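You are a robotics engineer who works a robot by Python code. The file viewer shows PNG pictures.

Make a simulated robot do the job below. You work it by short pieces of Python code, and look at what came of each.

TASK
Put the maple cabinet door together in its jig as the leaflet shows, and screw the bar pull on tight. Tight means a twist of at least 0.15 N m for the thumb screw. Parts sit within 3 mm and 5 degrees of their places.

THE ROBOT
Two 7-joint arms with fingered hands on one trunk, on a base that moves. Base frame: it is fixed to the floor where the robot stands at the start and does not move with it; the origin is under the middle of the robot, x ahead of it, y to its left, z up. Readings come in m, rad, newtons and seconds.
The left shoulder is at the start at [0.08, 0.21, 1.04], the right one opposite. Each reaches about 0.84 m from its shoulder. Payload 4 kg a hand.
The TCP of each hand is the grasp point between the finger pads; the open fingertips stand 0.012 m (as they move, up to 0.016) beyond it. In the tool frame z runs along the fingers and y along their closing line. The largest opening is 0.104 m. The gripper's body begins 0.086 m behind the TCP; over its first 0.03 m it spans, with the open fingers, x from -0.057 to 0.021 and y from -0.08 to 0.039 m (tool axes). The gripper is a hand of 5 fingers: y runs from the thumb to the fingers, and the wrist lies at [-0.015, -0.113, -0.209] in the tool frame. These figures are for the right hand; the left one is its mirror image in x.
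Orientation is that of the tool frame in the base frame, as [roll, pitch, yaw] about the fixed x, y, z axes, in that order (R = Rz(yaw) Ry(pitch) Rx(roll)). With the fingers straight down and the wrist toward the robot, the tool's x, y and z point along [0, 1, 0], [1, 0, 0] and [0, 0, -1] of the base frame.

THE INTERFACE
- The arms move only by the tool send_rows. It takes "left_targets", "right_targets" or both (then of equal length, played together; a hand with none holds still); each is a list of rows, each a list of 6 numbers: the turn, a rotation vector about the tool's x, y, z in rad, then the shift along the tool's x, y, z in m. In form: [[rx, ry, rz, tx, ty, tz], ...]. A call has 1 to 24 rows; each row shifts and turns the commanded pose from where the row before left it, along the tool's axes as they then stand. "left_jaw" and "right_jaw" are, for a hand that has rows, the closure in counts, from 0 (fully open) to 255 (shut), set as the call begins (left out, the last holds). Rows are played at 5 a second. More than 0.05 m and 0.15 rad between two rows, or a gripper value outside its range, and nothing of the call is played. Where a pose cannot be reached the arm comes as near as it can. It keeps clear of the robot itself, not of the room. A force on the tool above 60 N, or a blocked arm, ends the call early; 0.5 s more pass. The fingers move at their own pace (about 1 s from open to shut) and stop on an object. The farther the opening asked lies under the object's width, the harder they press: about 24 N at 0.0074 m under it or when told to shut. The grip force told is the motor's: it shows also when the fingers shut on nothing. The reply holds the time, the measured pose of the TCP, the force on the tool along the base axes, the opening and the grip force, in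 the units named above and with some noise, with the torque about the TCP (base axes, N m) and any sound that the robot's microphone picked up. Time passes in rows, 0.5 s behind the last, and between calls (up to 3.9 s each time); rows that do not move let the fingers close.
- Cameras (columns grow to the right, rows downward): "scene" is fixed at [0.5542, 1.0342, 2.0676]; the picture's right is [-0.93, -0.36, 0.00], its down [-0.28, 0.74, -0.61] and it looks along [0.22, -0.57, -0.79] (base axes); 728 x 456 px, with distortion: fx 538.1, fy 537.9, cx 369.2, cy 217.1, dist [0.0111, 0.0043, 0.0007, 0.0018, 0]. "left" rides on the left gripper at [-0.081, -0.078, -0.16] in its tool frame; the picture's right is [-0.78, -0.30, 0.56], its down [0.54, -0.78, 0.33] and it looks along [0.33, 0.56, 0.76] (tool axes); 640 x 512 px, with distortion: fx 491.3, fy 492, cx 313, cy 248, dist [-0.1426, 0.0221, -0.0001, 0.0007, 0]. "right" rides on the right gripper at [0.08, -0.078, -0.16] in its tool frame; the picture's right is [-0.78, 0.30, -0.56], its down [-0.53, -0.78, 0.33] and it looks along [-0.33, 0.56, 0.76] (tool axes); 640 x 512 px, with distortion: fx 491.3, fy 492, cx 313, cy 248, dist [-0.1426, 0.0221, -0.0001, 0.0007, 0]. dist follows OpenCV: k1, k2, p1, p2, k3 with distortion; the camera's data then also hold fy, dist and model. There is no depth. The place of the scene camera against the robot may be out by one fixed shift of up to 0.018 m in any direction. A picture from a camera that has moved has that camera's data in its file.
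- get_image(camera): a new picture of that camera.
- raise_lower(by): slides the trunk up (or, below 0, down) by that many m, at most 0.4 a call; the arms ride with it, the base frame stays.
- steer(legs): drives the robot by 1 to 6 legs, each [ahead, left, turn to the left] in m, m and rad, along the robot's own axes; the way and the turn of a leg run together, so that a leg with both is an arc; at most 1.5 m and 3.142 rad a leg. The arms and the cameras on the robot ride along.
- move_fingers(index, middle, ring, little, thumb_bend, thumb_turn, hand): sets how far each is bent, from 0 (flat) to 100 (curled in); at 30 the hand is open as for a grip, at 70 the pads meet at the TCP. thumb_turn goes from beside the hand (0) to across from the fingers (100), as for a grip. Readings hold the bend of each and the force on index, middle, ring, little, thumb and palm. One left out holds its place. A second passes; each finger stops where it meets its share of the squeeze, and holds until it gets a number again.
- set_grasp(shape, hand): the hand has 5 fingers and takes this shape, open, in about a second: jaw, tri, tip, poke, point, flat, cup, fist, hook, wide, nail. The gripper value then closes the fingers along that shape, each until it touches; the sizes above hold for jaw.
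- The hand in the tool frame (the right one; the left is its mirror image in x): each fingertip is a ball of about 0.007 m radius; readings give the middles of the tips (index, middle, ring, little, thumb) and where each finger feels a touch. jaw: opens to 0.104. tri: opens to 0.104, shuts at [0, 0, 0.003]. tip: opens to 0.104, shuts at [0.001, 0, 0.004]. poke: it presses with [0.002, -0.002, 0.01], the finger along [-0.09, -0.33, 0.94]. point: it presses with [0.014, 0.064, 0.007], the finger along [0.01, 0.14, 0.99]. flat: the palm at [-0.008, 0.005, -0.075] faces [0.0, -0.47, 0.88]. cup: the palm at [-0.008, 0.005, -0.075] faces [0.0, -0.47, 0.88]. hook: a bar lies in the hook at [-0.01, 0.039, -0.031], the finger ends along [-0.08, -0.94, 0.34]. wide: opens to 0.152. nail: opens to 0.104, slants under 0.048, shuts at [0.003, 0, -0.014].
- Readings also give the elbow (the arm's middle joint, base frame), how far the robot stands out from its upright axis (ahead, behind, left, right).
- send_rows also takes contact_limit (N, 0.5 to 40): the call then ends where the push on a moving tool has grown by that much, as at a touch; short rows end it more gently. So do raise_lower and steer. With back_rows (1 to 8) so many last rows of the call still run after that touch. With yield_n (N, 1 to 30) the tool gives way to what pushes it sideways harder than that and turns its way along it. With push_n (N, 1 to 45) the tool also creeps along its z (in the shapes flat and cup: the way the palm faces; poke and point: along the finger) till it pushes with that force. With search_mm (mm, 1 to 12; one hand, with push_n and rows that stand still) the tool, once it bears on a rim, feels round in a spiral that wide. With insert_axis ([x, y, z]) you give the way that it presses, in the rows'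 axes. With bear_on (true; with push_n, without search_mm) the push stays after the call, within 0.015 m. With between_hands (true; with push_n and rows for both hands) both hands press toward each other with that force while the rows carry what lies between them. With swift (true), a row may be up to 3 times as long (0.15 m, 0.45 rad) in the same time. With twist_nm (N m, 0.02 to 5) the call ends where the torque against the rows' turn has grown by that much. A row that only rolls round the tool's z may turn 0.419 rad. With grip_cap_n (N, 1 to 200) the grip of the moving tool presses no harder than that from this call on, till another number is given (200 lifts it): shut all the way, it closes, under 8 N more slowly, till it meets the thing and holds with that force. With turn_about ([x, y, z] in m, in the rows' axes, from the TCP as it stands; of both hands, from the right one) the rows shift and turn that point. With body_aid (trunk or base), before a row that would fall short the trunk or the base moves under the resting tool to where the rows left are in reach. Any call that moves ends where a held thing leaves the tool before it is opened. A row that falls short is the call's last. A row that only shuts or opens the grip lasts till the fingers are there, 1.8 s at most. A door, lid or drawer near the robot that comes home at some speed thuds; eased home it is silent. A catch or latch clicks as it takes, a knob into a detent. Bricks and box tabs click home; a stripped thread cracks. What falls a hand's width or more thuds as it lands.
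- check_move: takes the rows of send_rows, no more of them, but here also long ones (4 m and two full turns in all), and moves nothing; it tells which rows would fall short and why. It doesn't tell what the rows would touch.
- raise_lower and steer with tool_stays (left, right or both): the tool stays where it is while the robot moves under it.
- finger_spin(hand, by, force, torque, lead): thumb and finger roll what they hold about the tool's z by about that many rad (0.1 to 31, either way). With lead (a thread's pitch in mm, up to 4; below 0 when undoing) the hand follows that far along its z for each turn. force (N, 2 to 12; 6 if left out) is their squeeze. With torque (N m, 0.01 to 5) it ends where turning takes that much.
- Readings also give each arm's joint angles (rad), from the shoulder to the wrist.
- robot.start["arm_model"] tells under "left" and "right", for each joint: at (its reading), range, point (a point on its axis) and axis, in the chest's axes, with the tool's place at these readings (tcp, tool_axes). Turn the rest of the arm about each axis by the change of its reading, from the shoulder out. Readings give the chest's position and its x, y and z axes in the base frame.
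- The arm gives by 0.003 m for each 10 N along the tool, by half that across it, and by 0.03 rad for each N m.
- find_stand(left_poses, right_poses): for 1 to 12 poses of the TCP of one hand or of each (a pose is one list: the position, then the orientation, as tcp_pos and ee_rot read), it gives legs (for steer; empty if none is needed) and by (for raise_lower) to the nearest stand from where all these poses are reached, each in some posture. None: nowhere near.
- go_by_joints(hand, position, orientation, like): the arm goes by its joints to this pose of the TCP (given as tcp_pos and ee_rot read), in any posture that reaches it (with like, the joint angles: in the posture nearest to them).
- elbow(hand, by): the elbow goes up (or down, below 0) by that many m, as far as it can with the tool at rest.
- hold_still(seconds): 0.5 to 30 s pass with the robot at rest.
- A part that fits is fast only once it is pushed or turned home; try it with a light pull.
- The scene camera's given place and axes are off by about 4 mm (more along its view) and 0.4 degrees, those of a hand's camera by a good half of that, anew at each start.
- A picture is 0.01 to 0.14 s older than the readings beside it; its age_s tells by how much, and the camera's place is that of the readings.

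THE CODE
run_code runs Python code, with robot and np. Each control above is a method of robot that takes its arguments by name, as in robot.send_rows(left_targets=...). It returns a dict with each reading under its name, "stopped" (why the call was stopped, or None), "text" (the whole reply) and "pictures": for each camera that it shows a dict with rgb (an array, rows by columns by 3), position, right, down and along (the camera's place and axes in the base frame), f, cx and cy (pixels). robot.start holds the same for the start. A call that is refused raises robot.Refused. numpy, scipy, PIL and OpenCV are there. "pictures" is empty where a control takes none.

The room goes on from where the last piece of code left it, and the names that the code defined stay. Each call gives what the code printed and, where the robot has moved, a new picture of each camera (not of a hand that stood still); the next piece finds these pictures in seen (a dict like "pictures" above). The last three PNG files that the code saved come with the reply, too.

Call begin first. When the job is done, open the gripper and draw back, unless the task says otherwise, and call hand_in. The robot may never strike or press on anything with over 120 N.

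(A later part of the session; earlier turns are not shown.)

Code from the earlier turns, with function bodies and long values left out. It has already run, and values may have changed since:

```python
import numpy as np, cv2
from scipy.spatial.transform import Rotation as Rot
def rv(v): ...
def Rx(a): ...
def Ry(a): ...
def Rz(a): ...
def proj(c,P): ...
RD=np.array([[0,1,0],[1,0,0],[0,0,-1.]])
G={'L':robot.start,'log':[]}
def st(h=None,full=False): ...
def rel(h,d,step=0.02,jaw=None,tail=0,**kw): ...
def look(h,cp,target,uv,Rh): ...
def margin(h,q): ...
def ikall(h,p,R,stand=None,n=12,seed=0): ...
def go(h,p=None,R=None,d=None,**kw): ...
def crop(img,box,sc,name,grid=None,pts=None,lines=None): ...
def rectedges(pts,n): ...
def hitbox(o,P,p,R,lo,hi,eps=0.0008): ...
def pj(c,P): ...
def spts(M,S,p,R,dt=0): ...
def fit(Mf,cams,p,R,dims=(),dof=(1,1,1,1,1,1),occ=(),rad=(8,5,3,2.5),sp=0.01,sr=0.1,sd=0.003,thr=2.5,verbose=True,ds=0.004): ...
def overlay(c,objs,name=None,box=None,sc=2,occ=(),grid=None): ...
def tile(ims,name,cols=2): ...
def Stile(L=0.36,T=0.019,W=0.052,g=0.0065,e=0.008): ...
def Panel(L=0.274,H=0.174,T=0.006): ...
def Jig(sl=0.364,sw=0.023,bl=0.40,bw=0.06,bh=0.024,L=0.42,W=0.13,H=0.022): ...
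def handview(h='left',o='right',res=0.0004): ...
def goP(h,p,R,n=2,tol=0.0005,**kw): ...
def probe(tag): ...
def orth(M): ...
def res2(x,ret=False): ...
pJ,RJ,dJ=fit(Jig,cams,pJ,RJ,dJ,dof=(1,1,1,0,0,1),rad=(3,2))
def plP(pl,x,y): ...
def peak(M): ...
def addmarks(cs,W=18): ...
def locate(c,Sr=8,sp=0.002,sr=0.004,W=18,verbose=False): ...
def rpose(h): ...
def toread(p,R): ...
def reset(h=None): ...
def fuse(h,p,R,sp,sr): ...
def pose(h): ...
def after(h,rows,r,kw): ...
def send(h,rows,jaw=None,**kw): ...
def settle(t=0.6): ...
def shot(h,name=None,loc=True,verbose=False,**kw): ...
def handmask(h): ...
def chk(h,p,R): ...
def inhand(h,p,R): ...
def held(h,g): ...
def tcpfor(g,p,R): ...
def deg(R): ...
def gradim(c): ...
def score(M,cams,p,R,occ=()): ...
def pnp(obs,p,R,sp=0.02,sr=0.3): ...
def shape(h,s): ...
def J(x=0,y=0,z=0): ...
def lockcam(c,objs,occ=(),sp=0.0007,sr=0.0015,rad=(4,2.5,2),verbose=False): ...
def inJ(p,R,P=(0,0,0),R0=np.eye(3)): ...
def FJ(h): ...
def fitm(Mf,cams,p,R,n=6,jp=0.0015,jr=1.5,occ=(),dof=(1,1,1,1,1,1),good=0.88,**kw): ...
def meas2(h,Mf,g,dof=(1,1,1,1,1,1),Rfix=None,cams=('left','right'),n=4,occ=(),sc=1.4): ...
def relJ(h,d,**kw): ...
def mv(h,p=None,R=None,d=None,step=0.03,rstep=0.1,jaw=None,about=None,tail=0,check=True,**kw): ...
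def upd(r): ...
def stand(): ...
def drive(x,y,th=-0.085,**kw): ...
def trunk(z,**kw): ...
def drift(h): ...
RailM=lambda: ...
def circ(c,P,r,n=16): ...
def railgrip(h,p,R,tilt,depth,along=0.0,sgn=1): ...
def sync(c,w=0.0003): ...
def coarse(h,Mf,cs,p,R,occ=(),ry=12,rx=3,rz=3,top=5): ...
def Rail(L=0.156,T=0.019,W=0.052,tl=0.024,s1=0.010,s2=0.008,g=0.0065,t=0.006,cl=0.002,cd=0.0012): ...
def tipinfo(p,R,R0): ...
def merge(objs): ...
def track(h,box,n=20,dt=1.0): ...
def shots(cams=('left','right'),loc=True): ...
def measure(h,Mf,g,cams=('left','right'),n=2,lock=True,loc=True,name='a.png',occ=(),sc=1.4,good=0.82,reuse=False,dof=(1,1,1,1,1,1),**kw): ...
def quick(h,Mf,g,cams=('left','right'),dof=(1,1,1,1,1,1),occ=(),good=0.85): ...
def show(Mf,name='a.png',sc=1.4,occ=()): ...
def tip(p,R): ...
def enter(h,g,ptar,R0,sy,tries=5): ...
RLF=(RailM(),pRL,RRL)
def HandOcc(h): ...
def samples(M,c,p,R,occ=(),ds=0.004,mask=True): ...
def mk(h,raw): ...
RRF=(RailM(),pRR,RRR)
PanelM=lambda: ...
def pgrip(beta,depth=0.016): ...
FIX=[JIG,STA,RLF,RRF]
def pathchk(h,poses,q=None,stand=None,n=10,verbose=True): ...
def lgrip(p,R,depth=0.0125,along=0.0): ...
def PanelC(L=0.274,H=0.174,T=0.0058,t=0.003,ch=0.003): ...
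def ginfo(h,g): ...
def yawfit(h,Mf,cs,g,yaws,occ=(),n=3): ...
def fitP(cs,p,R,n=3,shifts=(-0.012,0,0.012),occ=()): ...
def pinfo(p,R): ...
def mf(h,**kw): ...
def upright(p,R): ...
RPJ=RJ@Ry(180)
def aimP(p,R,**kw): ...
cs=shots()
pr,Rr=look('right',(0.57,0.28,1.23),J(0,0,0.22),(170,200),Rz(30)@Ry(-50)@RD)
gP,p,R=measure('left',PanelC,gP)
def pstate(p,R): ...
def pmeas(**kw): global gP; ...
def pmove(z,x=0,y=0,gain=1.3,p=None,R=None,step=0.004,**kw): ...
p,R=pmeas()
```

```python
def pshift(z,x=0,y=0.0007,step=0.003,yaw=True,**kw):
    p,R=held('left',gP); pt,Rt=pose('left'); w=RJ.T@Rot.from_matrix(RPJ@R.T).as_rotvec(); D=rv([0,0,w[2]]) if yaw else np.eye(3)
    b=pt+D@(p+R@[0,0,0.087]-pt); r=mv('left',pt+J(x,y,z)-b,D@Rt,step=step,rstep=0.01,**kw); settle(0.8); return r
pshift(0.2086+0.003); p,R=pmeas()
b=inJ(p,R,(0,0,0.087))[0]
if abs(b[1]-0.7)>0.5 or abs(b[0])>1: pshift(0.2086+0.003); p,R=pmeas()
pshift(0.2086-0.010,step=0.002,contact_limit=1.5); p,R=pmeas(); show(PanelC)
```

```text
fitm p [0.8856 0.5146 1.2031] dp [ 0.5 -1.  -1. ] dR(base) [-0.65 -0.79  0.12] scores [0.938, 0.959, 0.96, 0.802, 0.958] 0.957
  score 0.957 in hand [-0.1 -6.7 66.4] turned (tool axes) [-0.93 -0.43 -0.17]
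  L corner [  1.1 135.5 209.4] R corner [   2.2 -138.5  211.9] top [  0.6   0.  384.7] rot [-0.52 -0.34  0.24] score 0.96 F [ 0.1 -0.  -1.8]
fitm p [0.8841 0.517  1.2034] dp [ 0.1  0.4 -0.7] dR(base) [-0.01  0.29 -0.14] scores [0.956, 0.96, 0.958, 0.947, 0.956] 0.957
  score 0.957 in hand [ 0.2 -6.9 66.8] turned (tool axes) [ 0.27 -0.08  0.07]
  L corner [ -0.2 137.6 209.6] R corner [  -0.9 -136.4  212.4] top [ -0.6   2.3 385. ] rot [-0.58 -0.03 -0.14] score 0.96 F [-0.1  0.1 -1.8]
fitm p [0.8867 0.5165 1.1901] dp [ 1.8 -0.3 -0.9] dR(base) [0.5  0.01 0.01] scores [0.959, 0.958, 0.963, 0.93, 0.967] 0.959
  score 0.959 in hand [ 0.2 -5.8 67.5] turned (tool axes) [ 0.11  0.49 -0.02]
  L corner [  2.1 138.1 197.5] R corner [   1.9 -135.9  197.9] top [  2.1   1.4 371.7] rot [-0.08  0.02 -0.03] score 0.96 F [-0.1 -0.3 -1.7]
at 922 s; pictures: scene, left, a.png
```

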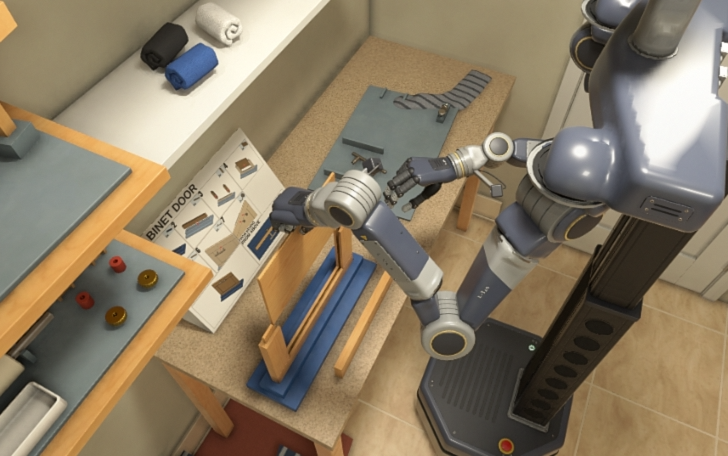

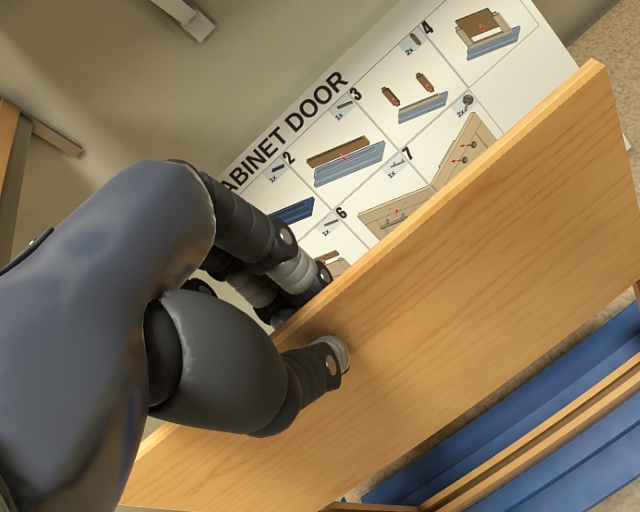

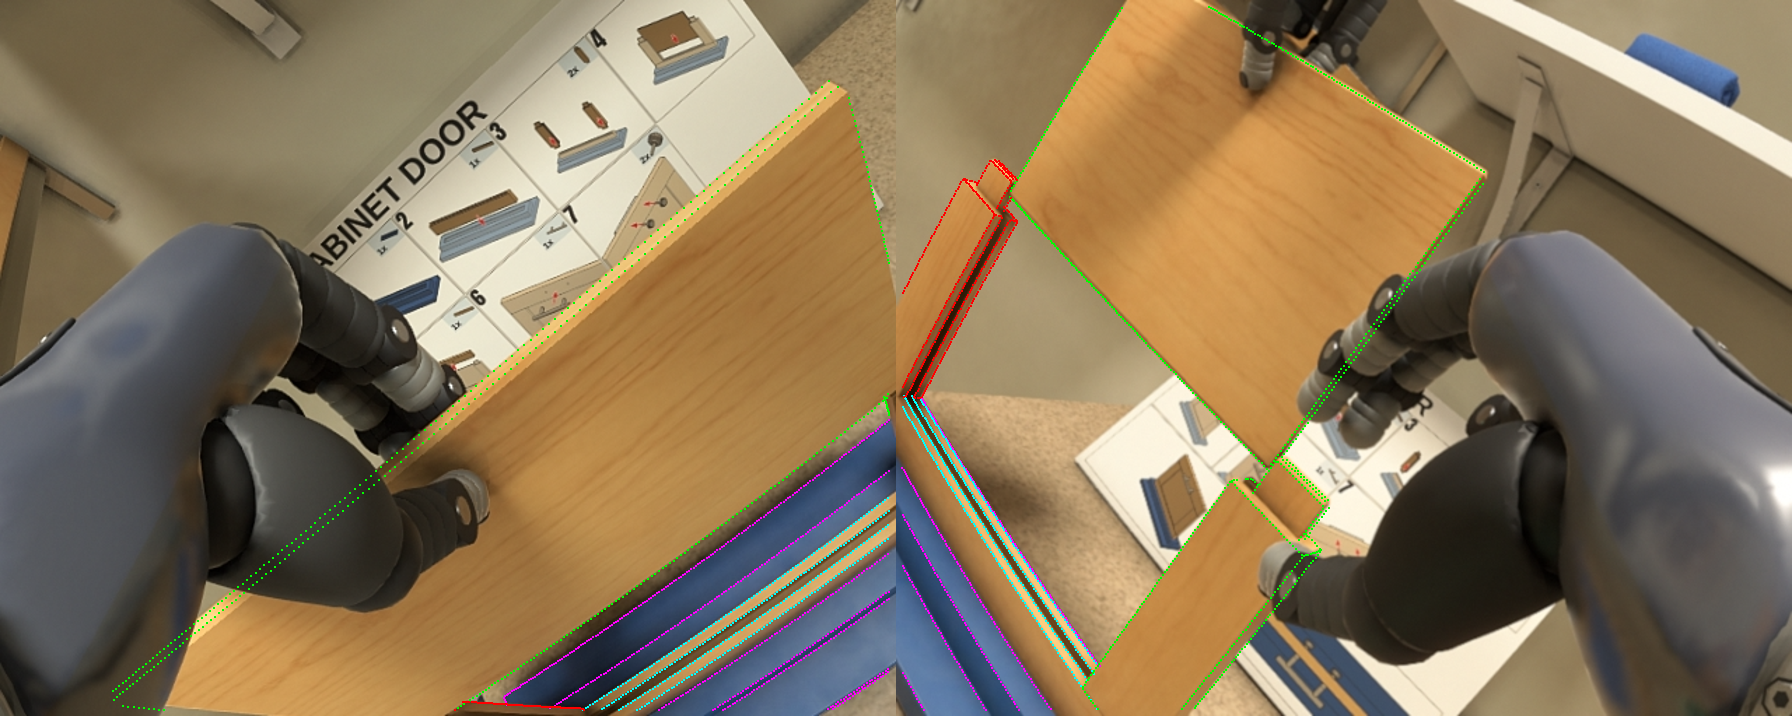

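```python
pshift(0.185+0.003,x=0.001,step=0.002,contact_limit=1.5)
for i in range(2): settle(0.5); p,R=pmeas()
c=G['cs'][1]
ims=[]
for s in(1,-1):
    u,v=proj(c,J(0,s*0.137,0.187))[0]; box=(u-35,v-35,u+35,v+35); ims+=[crop(c,box,9,None),overlay(c,[(PanelC(),p,R)]+FIX,box=box,sc=9)]
tile(ims,'a.png')
p1,R1_,_=fit(PanelC,[c],p,R,occ=FIX,rad=(3,2),verbose=False); pstate(p1,R1_)
```

```text
fitm p [0.8848 0.5169 1.181 ] dp [-0.8  0.8  0.7] dR(base) [-0.11 -0.17 -0.04] scores [0.968, 0.975, 0.976, 0.965, 0.955] 0.978
  score 0.978 in hand [ 0.6 -6.9 66.3] turned (tool axes) [-0.2  -0.07 -0.02]
  L corner [  0.6 138.2 188.2] R corner [   0.2 -135.8  189.1] top [ -0.1   1.8 362.6] rot [-0.19 -0.16 -0.08] score 0.98 F [ 0.1 -0.2 -1.6]
fitm p [0.8848 0.5165 1.181 ] dp [-0.  -0.4 -0.1] dR(base) [0.13 0.09 0.1 ] scores [0.969, 0.974, 0.978, 0.967, 0.968] 0.968
  score 0.968 in hand [ 0.  -6.9 66.2] turned (tool axes) [ 0.12  0.12 -0.11]
  L corner [  0.2 138.  188.4] R corner [   0.3 -136.   188.7] top [  0.1   1.2 362.6] rot [-0.07 -0.05  0.02] score 0.97 F [ 0.1  0.  -1.8]
  L corner [  0.5 138.1 188.7] R corner [   1.  -135.9  188.7] top [  0.6   1.2 362.7] rot [-0.01 -0.03  0.1 ] score 0.97 F [ 0.1  0.  -1.8]
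at 925 s; pictures: scene, left, a.png
```

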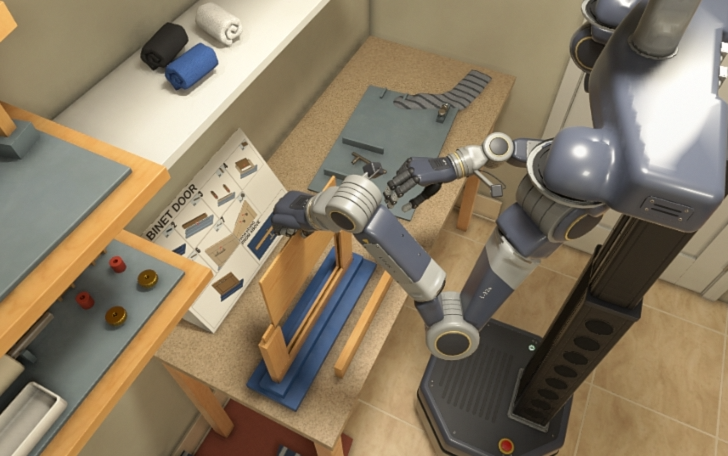

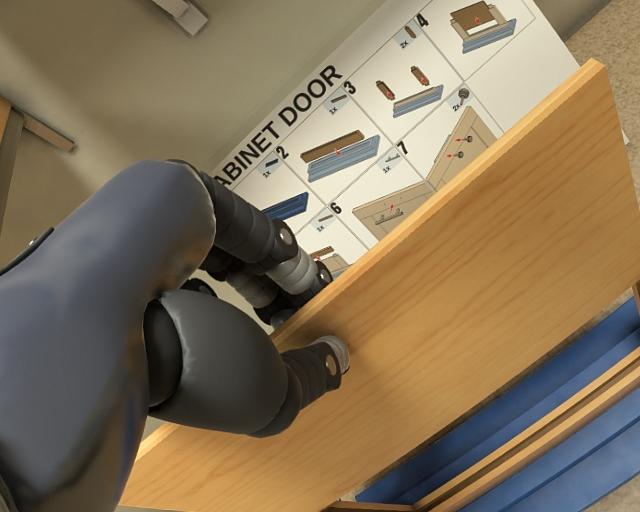

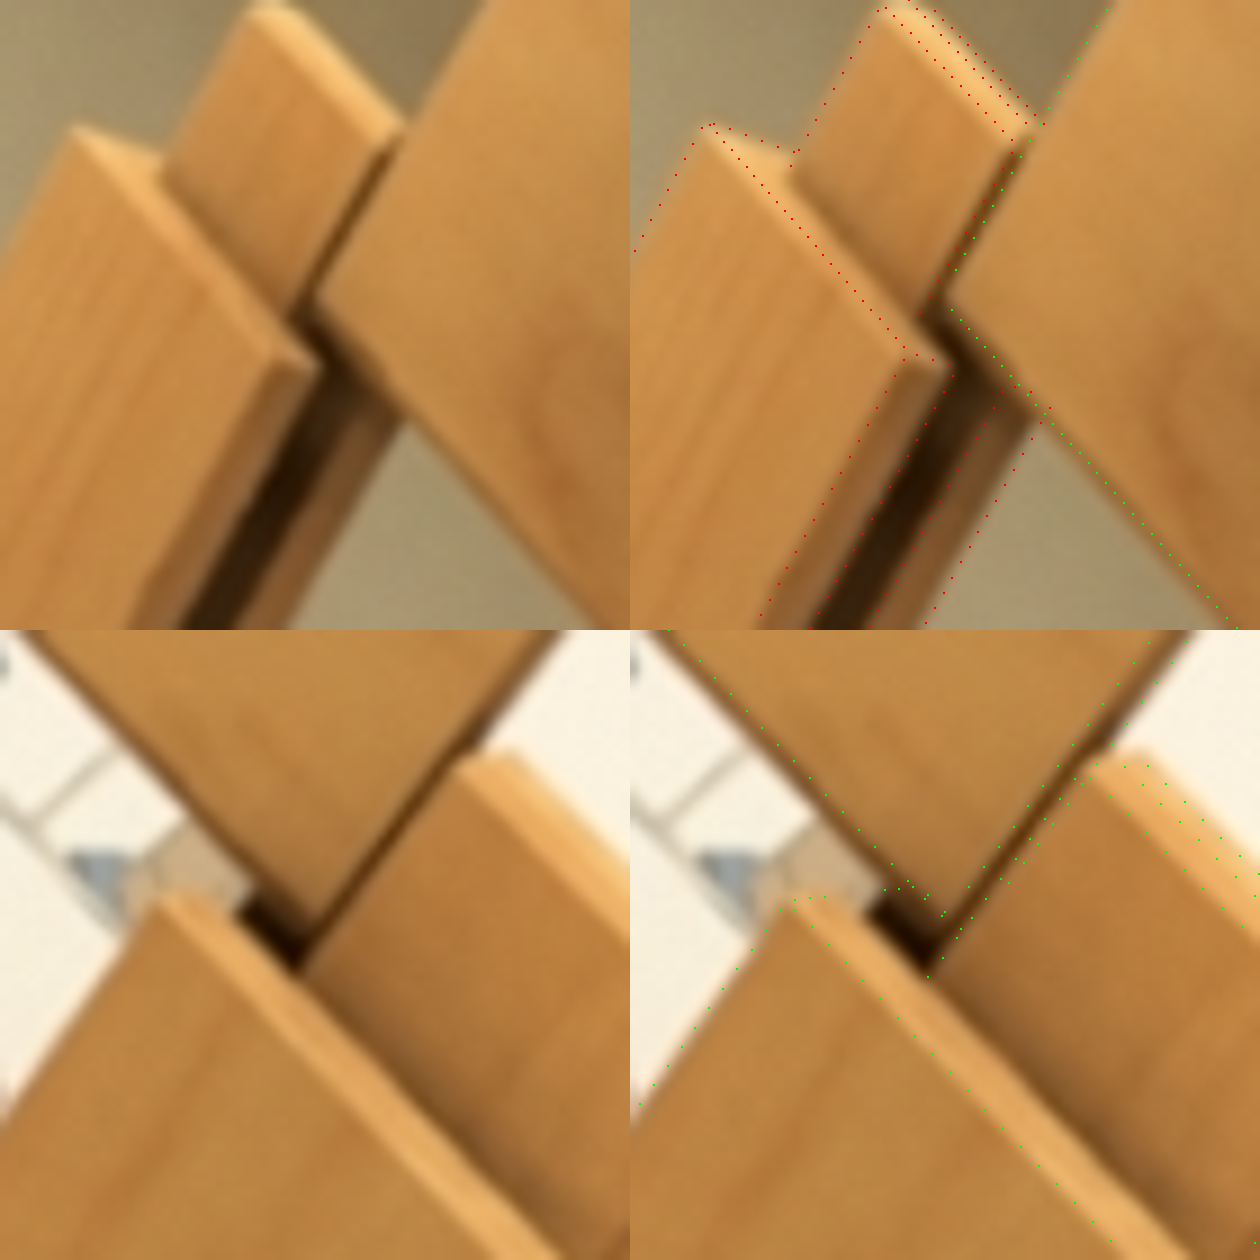

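```python
r=rel('left',[0,0,-0.018],step=0.002,contact_limit=2); settle(); p,R=pmeas()
if not r['stopped'] and inJ(p,R,(0,0,0.087))[0][2]<175:
    pshift(0.14,y=0.0005,yaw=False,step=0.004,contact_limit=2.5); p,R=pmeas()
show(PanelC); st('left',True)
```

```text
>> stopped in row 8 (left hand): the force on the tool changed by as much as was asked
fitm p [0.8848 0.5115 1.1681] dp [ 0.4 -5.5 -2.5] dR(base) [-4.98 -0.27 -0.03] scores [0.602, 0.757, 0.981, 0.581, 0.973] 0.982
  score 0.982 in hand [-5.2 -5.9 68.5] turned (tool axes) [-1.51 -4.72 -0.62]
  L corner [  1.8 124.9 164. ] R corner [   2.  -148.   188.1] top [ -0.6   3.8 349.3] rot [-5.05 -0.83  0.09] score 0.98 F [-0.   0.8 -1. ]
left p [0.884  0.5169 1.2368] z [ 0.113 -0.026 -0.993] y [ 0.962 -0.245  0.116] F [-0.3, -0.3, -1.0] T [-0.01, 0.0, 0.03] open 0.0042 g 6.2 ff [3.0, 3.6, 0.0, 0.1, 6.3, 0.0]
   q [0.876, 0.59, -0.597, 1.939, 0.611, -1.632, -0.143] elbow [0.5619, 0.5804, 1.2026] bend [65.0, 69.0, 95.0, 96.0, 68.0, 100.0] 
   tips [[-0.0067, 0.0116, 0.0056], [0.0112, 0.0089, 0.0048], [0.0252, -0.0074, -0.0554], [0.0356, -0.0084, -0.0624], [-0.0002, -0.0056, 0.0021]] 
base [0.3757, 0.2588, -0.049] chest [0.3765, 0.2559, 1.461] t 927.8
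at 928 s; pictures: scene, left, a.png
```

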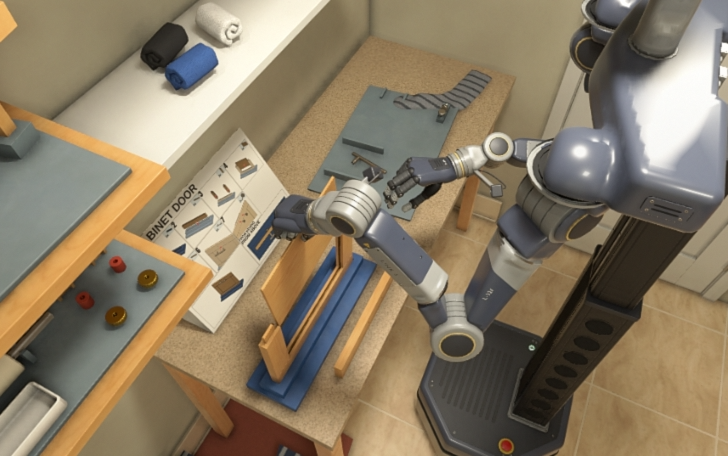

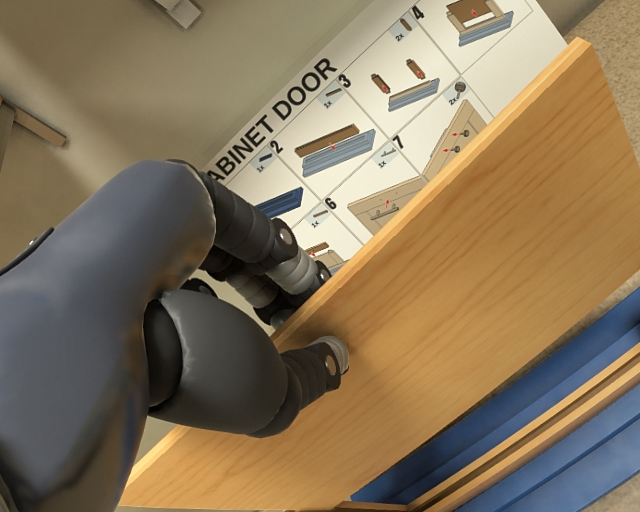

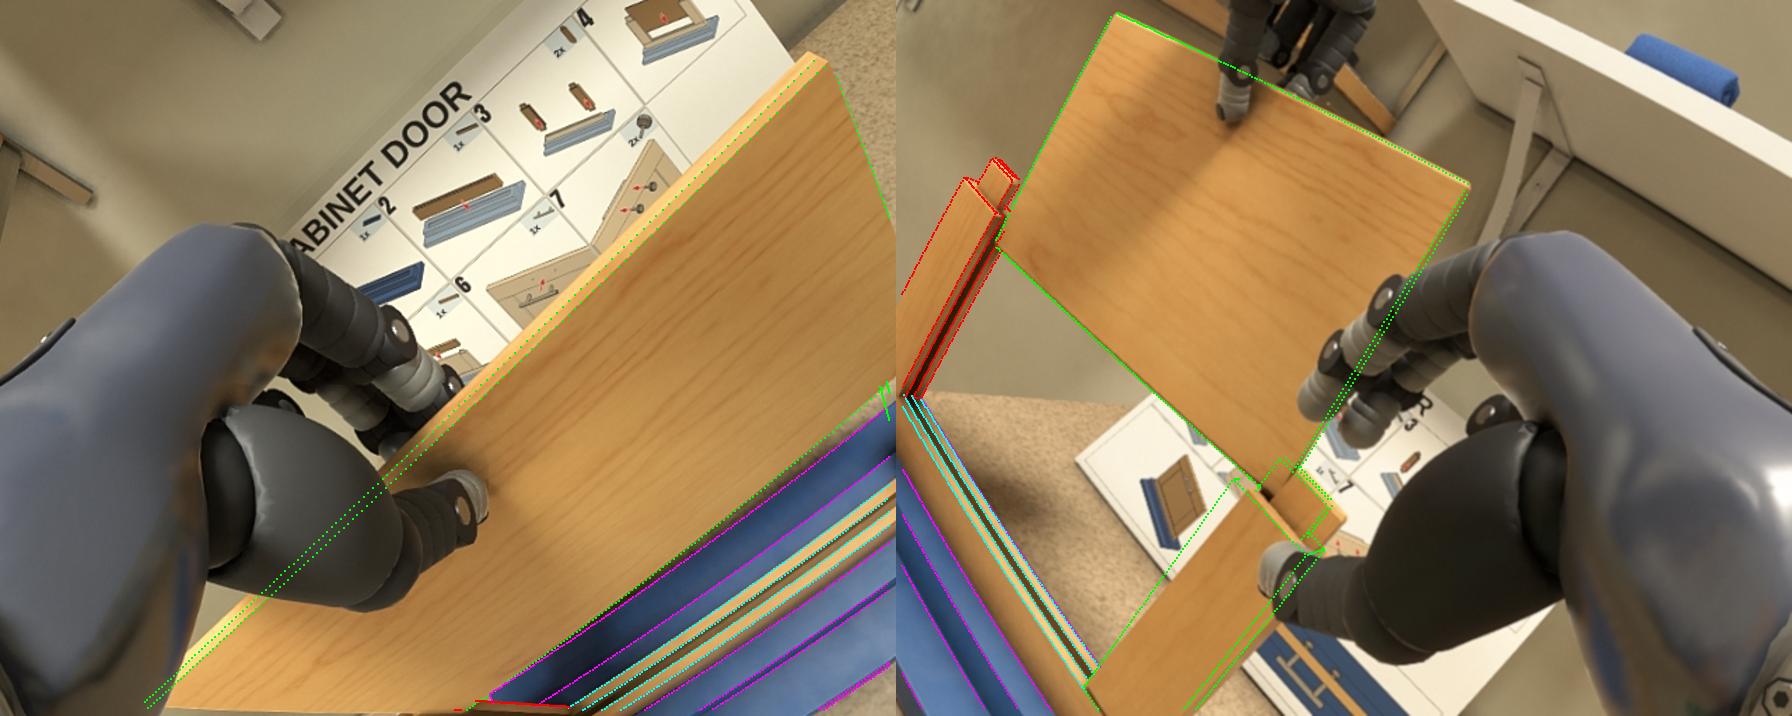

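```python
c=G['cs'][1]; u,v=proj(c,J(0,-0.145,0.187))[0]; im0=crop(c,(u-40,v-40,u+40,v+40),8,None)
r=rel('left',[0,0,0.017],step=0.0015); settle(1.0); gP=(np.array([-0.002,-0.0065,0.067]),rv(np.radians([0,2,0]))@gP[1])
cs=shots(); p,R=fitP(cs,*held('left',gP),shifts=(-0.004,0,0.004),occ=FIX); gP=inhand('left',p,R); pstate(p,R)
c=cs[1]; tile([im0,crop(c,(u-40,v-40,u+40,v+40),8,None)],'b.png'); show(PanelC)
```

```text
fitm p [0.8848 0.5162 1.1843] dp [-0. -0.  0.] dR(base) [ 0.01 -0.01  0.  ] scores [0.977, 0.977, 0.977, 0.868, 0.977, 0.903] 0.977
  L corner [ -0.4 136.1 189.3] R corner [   1.2 -137.9  194.5] top [ -0.    2.4 365.9] rot [-1.08 -0.16  0.34] score 0.98 F [ 0.1  0.2 -1.9]
at 931 s; pictures: scene, left, b.png, a.png
```

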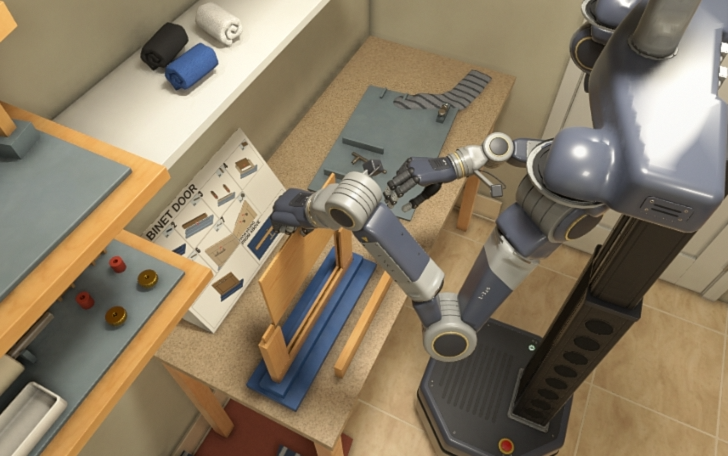

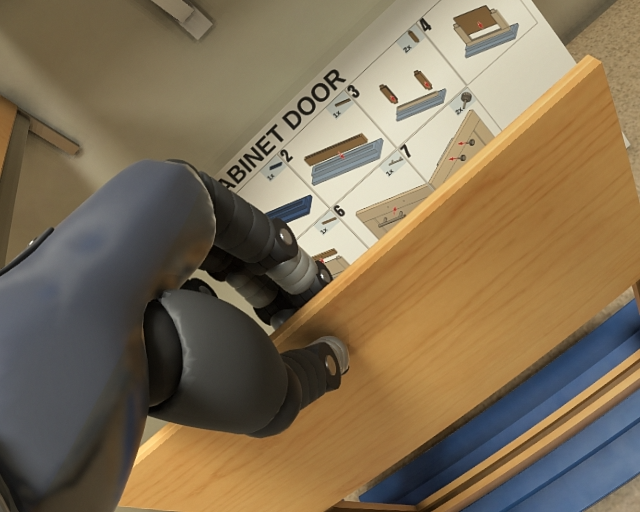

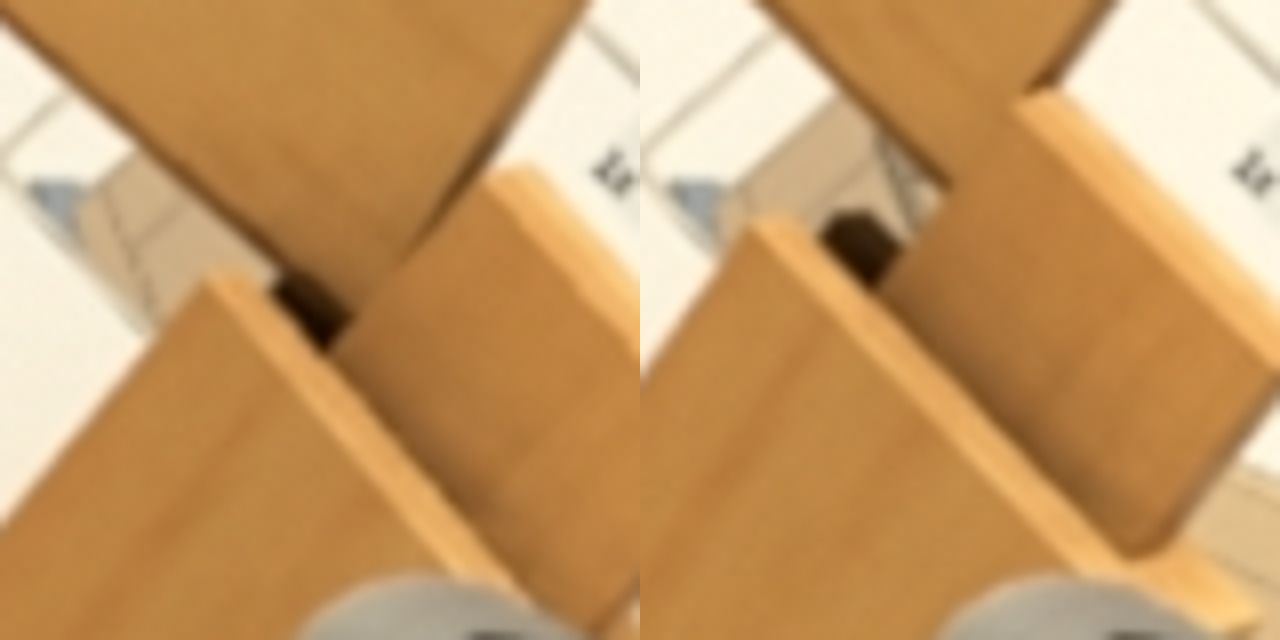

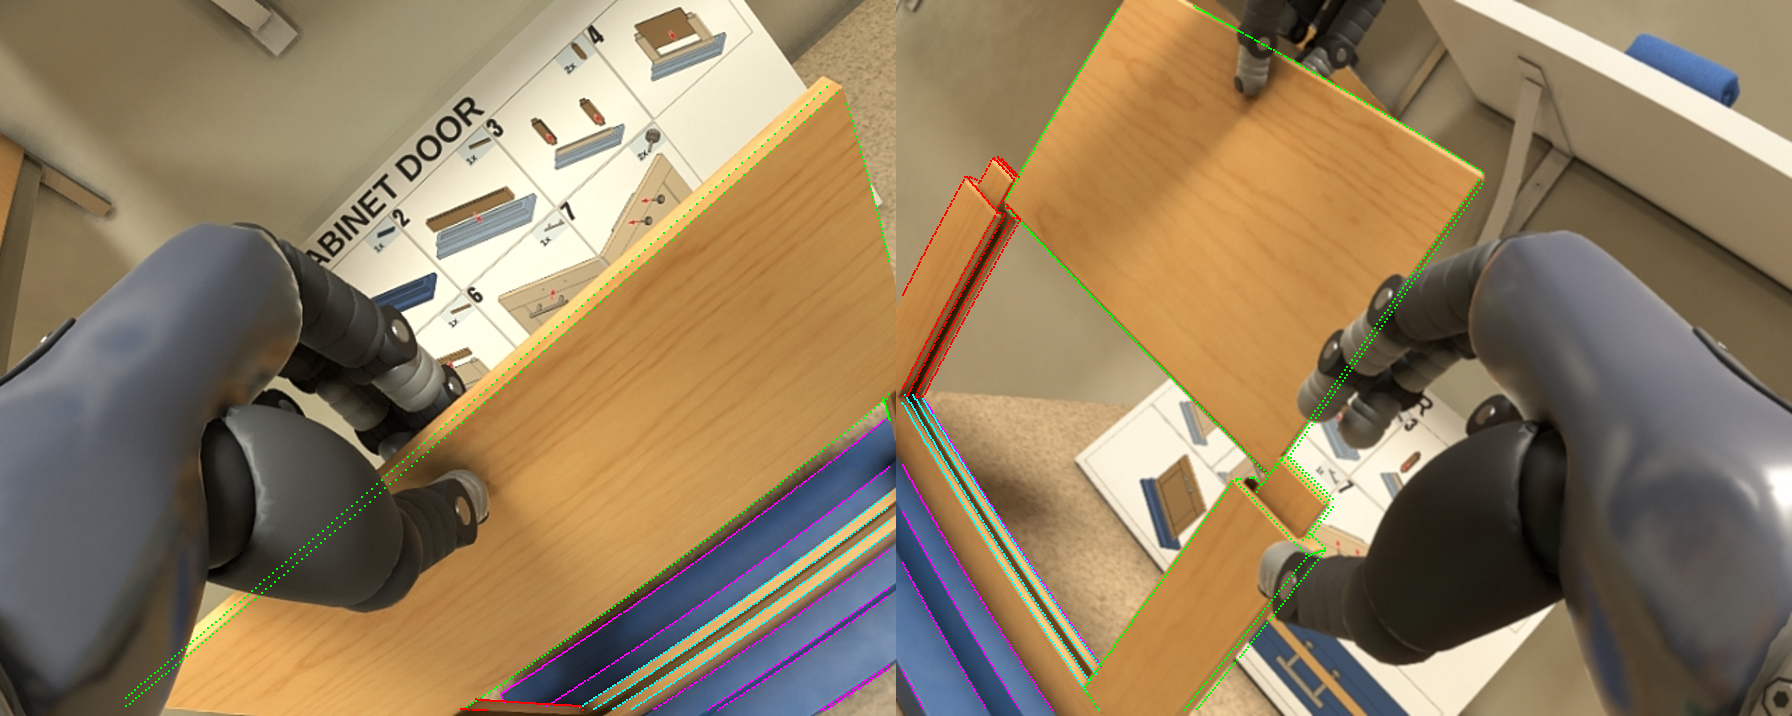

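```python
for cpJ in ((-0.03,-0.44,0.30),(-0.02,-0.46,0.27)):
  for Rh in (Rx(60)@RD,Rz(-20)@Rx(70)@RD,Rz(20)@Rx(60)@Ry(-20)@RD):
    pr,Rr=look('right',J(*cpJ),J(0,-0.137,0.19),(190,250),Rh); qs=ikall('right',pr,Rr,n=4)
    print(cpJ,inJ(pr,Rr)[0],Rr[:,2].round(2),Rr[:,1].round(2),'wrist',(pr+Rr@[-0.015,-0.113,-0.209]).round(3),[(q.round(2),round(margin('right',q),2)) for q in qs[:1]])
```

```text
(-0.03, -0.44, 0.3) [ -16.  -283.2  181.8] [-0.31  0.92 -0.23] [ 0.95  0.31 -0.01] wrist [0.799 0.004 1.122] [(array([ 0.53,  0.32, -0.7 ,  1.09,  1.67, -1.16, -0.3 ]), 0.85)]
(-0.03, -0.44, 0.3) [ -27.3 -281.5  183.2] [-0.28  0.95 -0.14] [ 0.95  0.25 -0.18] wrist [0.778 0.008 1.124] [(array([ 0.63,  0.25, -0.78,  1.18,  1.6 , -1.13, -0.07]), 0.88)]
(-0.03, -0.44, 0.3) [  -7.1 -283.9  182.3] [-0.32  0.9  -0.3 ] [0.93 0.36 0.11] wrist [0.815 0.001 1.124] [(array([ 0.45,  0.37, -0.62,  1.02,  1.69, -1.2 , -0.47]), 0.81)]
(-0.02, -0.46, 0.27) [ -10.9 -291.3  168.9] [-0.34  0.93 -0.14] [0.94 0.34 0.04] wrist [ 0.811 -0.009  1.085] [(array([ 0.34,  0.37, -0.44,  0.86,  1.75, -1.29, -0.48]), 0.71)]
(-0.02, -0.46, 0.27) [ -21.4 -290.4  170.1] [-0.31  0.95 -0.06] [ 0.95  0.3  -0.12] wrist [ 0.792 -0.005  1.086] [(array([ 0.44,  0.3 , -0.54,  0.95,  1.73, -1.25, -0.27]), 0.76)]
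(-0.02, -0.46, 0.27) [  -1.7 -291.8  169.4] [-0.34  0.91 -0.22] [0.91 0.38 0.17] wrist [ 0.828 -0.011  1.086] [(array([ 0.28,  0.43, -0.38,  0.78,  1.76, -1.33, -0.65]), 0.67)]
at 931 s; pictures: none, as the robot has not moved
```

```python
VR1=pose('right')
pr,Rr=look('right',J(-0.03,-0.44,0.28),J(0,-0.137,0.19),(190,250),Rz(-20)@Rx(70)@RD)
go('right',(0.76,0.24,1.13)); go('right',pr,Rr,step=0.02,rstep=0.07); st('right',True)
p,R=pmeas(); c=G['cs'][1]; u,v=proj(c,J(0,-0.137,0.2))[0]; box=(u-50,v-50,u+50,v+50)
tile([crop(c,box,7,None),overlay(c,[(PanelC(),p,R)]+FIX,box=box,sc=7)],'b.png'); show(PanelC)
```

```text
right p [0.8332 0.2429 1.0778] z [-0.281  0.955 -0.098] y [ 0.953  0.266 -0.143] F [-0.3, -0.1, 0.0] T [-0.03, -0.02, -0.03] open 0.0337 g 0.0 ff [0.1, 0.0, 0.1, 0.0, 0.1, 0.0]
   q [0.209, 0.218, -0.223, 1.08, 1.543, -1.234, -0.185] elbow [0.4866, 0.0272, 1.1607] bend [56.0, 56.0, 95.0, 96.0, 57.0, 100.0] 
   tips [[0.0075, 0.0246, 0.004], [-0.0082, 0.0256, 0.0042], [-0.0251, -0.0065, -0.0564], [-0.0365, -0.008, -0.062], [0.0, -0.0265, 0.0033]] 
base [0.3757, 0.2588, -0.049] chest [0.3776, 0.2557, 1.4595] t 939.0
fitm p [0.8847 0.5159 1.1831] dp [ 0.  -0.2 -1.2] dR(base) [0.64 0.18 0.04] scores [0.996, 0.996, 0.996, 0.995, 0.995] 0.995
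  score 0.995 in hand [-0.5 -7.3 70.2] turned (tool axes) [ 0.31  0.58 -0.04]
  L corner [ -0.9 136.8 189.7] R corner [   0.9 -137.2  191.8] top [  0.3   1.2 364.7] rot [-0.45  0.11  0.39] score 0.99 F [ 0.5 -0.2 -2.1]
at 939 s; pictures: scene, right, b.png, a.png
```

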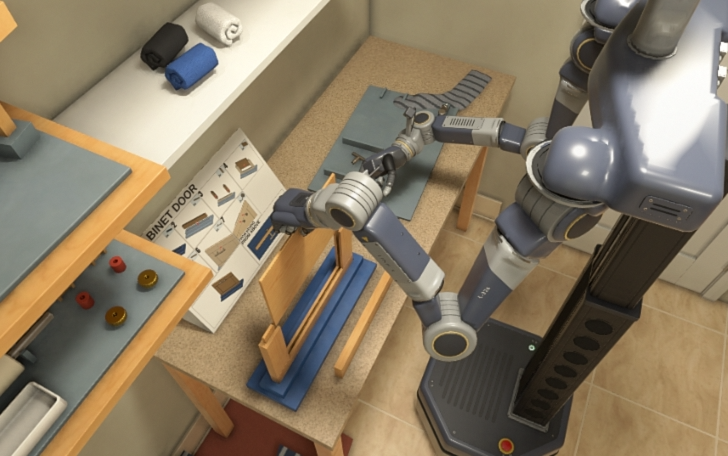

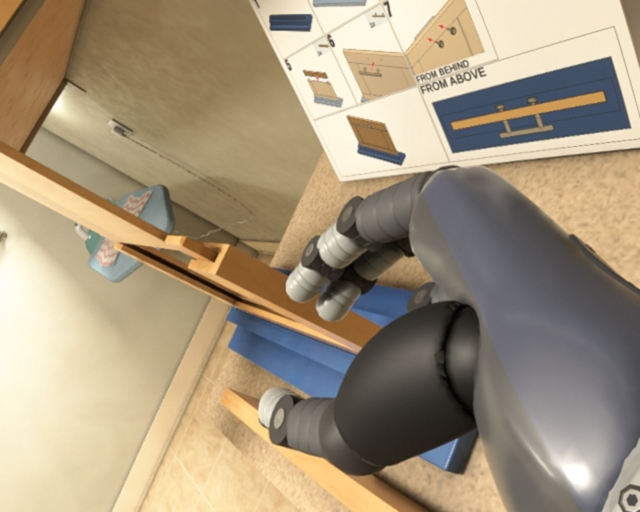

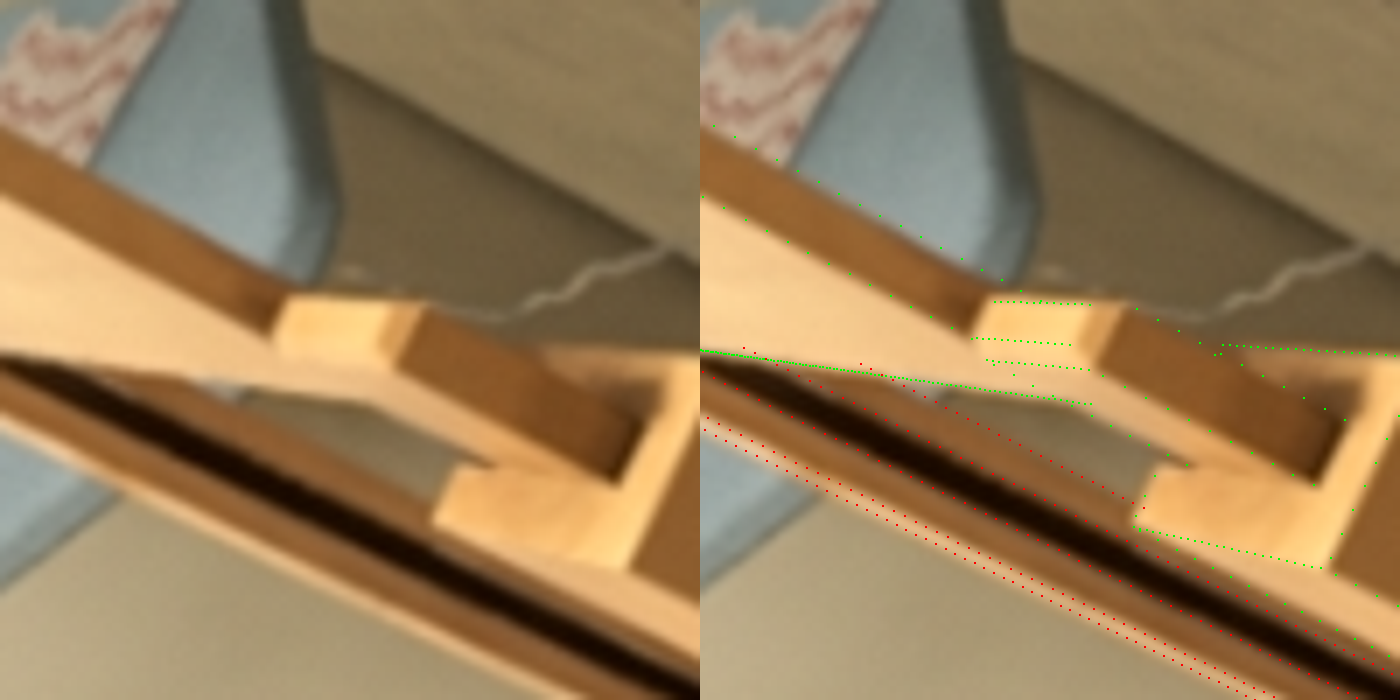

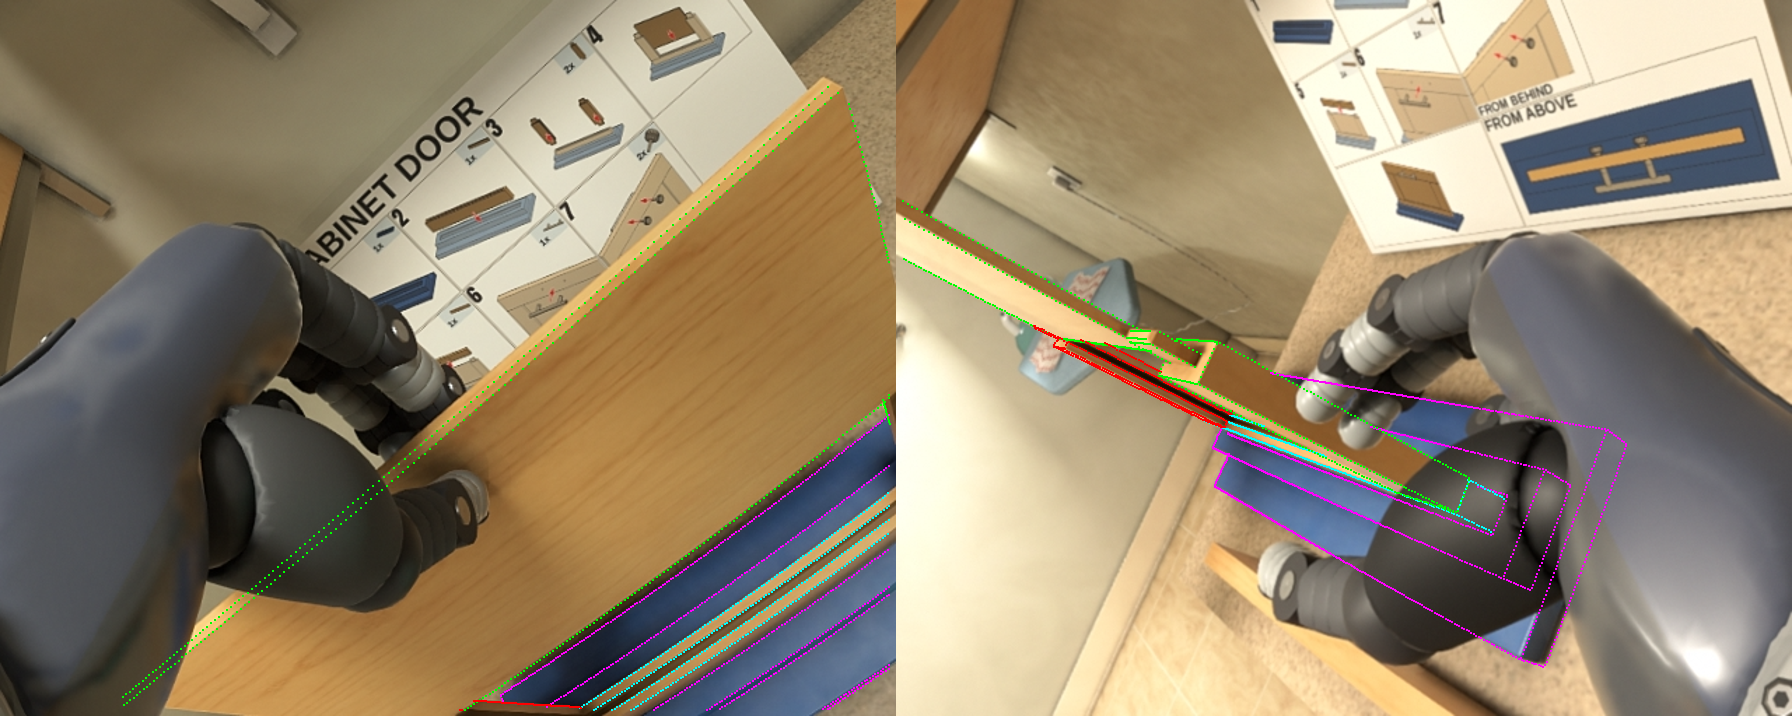

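```python
pshift(0.189,x=0,y=0.0008); p,R=pmeas()
def ends(p,R): return inJ(p,R,(0,0.137,0.087))[0],inJ(p,R,(0,-0.137,0.087))[0]
a,b=ends(p,R)
if max(abs(a[0]),abs(b[0]))>0.5: pshift(0.189,x=0,y=0.0008); p,R=pmeas()
for i in range(4):
    r=rel('left',[0,0,-0.0025],step=0.0008); settle(0.5); p,R=pmeas(); a,b=ends(p,R)
    if abs(a[2]-b[2])>4.5: break
c=G['cs'][1]; tile([crop(c,box,7,None),overlay(c,[(PanelC(),p,R)]+FIX,box=box,sc=7)],'b.png')
```

```text
fitm p [0.8847 0.5172 1.1818] dp [-0.1  0.2  0. ] dR(base) [-0.14  0.19 -0.08] scores [0.989, 0.989, 0.989, 0.965, 0.989] 0.989
  score 0.989 in hand [-0.5 -7.4 70. ] turned (tool axes) [ 0.14 -0.17 -0.05]
  L corner [ -1.5 137.8 188.1] R corner [   0.6 -136.1  190.8] top [  0.4   2.6 363.4] rot [-0.57  0.28  0.42] score 0.99 F [-0.1 -0.1 -2.1]
fitm p [0.8853 0.5169 1.1812] dp [ 0.4 -0.2 -0.4] dR(base) [ 0.06 -0.14 -0.14] scores [0.997, 0.997, 0.997, 0.829, 0.997] 0.997
  score 0.997 in hand [-0.6 -7.1 70.3] turned (tool axes) [-0.14  0.09  0.09]
  L corner [  0.7 137.7 187.5] R corner [   0.1 -136.3  190.1] top [  0.9   2.3 362.8] rot [-0.53  0.17 -0.13] score 1.00 F [ 0.   0.2 -1.8]
fitm p [0.8852 0.5159 1.1796] dp [ 0.3 -0.7  0.7] dR(base) [0.1  0.01 0.05] scores [0.998, 0.994, 0.994, 0.81, 0.994] 0.998
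  score 0.998 in hand [-0.9 -6.9 69.8] turned (tool axes) [ 0.03  0.11 -0.08]
  L corner [  0.5 136.8 186.2] R corner [   0.2 -137.2  188.3] top [  1.    1.2 361.2] rot [-0.44  0.2  -0.07] score 1.00 F [-0.7  0.3 -1.8]
fitm p [0.8854 0.5176 1.1766] dp [ 0.2  1.5 -0.8] dR(base) [-0.08  0.02  0.01] scores [0.974, 0.992, 0.993, 0.983, 0.993] 0.993
  score 0.993 in hand [ 0.2 -7.4 70.2] turned (tool axes) [-0.01 -0.08 -0.05]
  L corner [  0.4 138.4 182.9] R corner [   0.3 -135.6  185.4] top [  1.    3.  358.2] rot [-0.52  0.21 -0.03] score 0.99 F [ 0.   0.2 -1.9]
fitm p [0.8857 0.5162 1.1747] dp [ 0.3 -1.3  0.2] dR(base) [-0.02  0.02 -0.03] scores [0.992, 0.992, 0.992, 0.82, 0.992] 0.995
  score 0.995 in hand [-0.8 -7.1 69.9] turned (tool axes) [ 0.01 -0.02 -0.01]
  L corner [  0.8 137.  181. ] R corner [   0.7 -136.9  183.7] top [  1.4   1.7 356.3] rot [-0.55  0.22 -0.03] score 0.99 F [-0.2  0.4 -1.5]
fitm p [0.8849 0.5162 1.1715] dp [-0.5  0.3 -0.8] dR(base) [ 0.1  -0.08  0.04] scores [0.991, 0.991, 0.991, 0.991, 0.99] 0.991
  score 0.991 in hand [-0.6 -7.7 70.3] turned (tool axes) [-0.05  0.12 -0.05]
  L corner [  0.  137.1 178. ] R corner [   0.2 -136.9  180.1] top [  0.6   1.5 353.1] rot [-0.44  0.15  0.03] score 0.99 F [ 0.  -0.1 -1.9]
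at 948 s; pictures: scene, left, b.png
```

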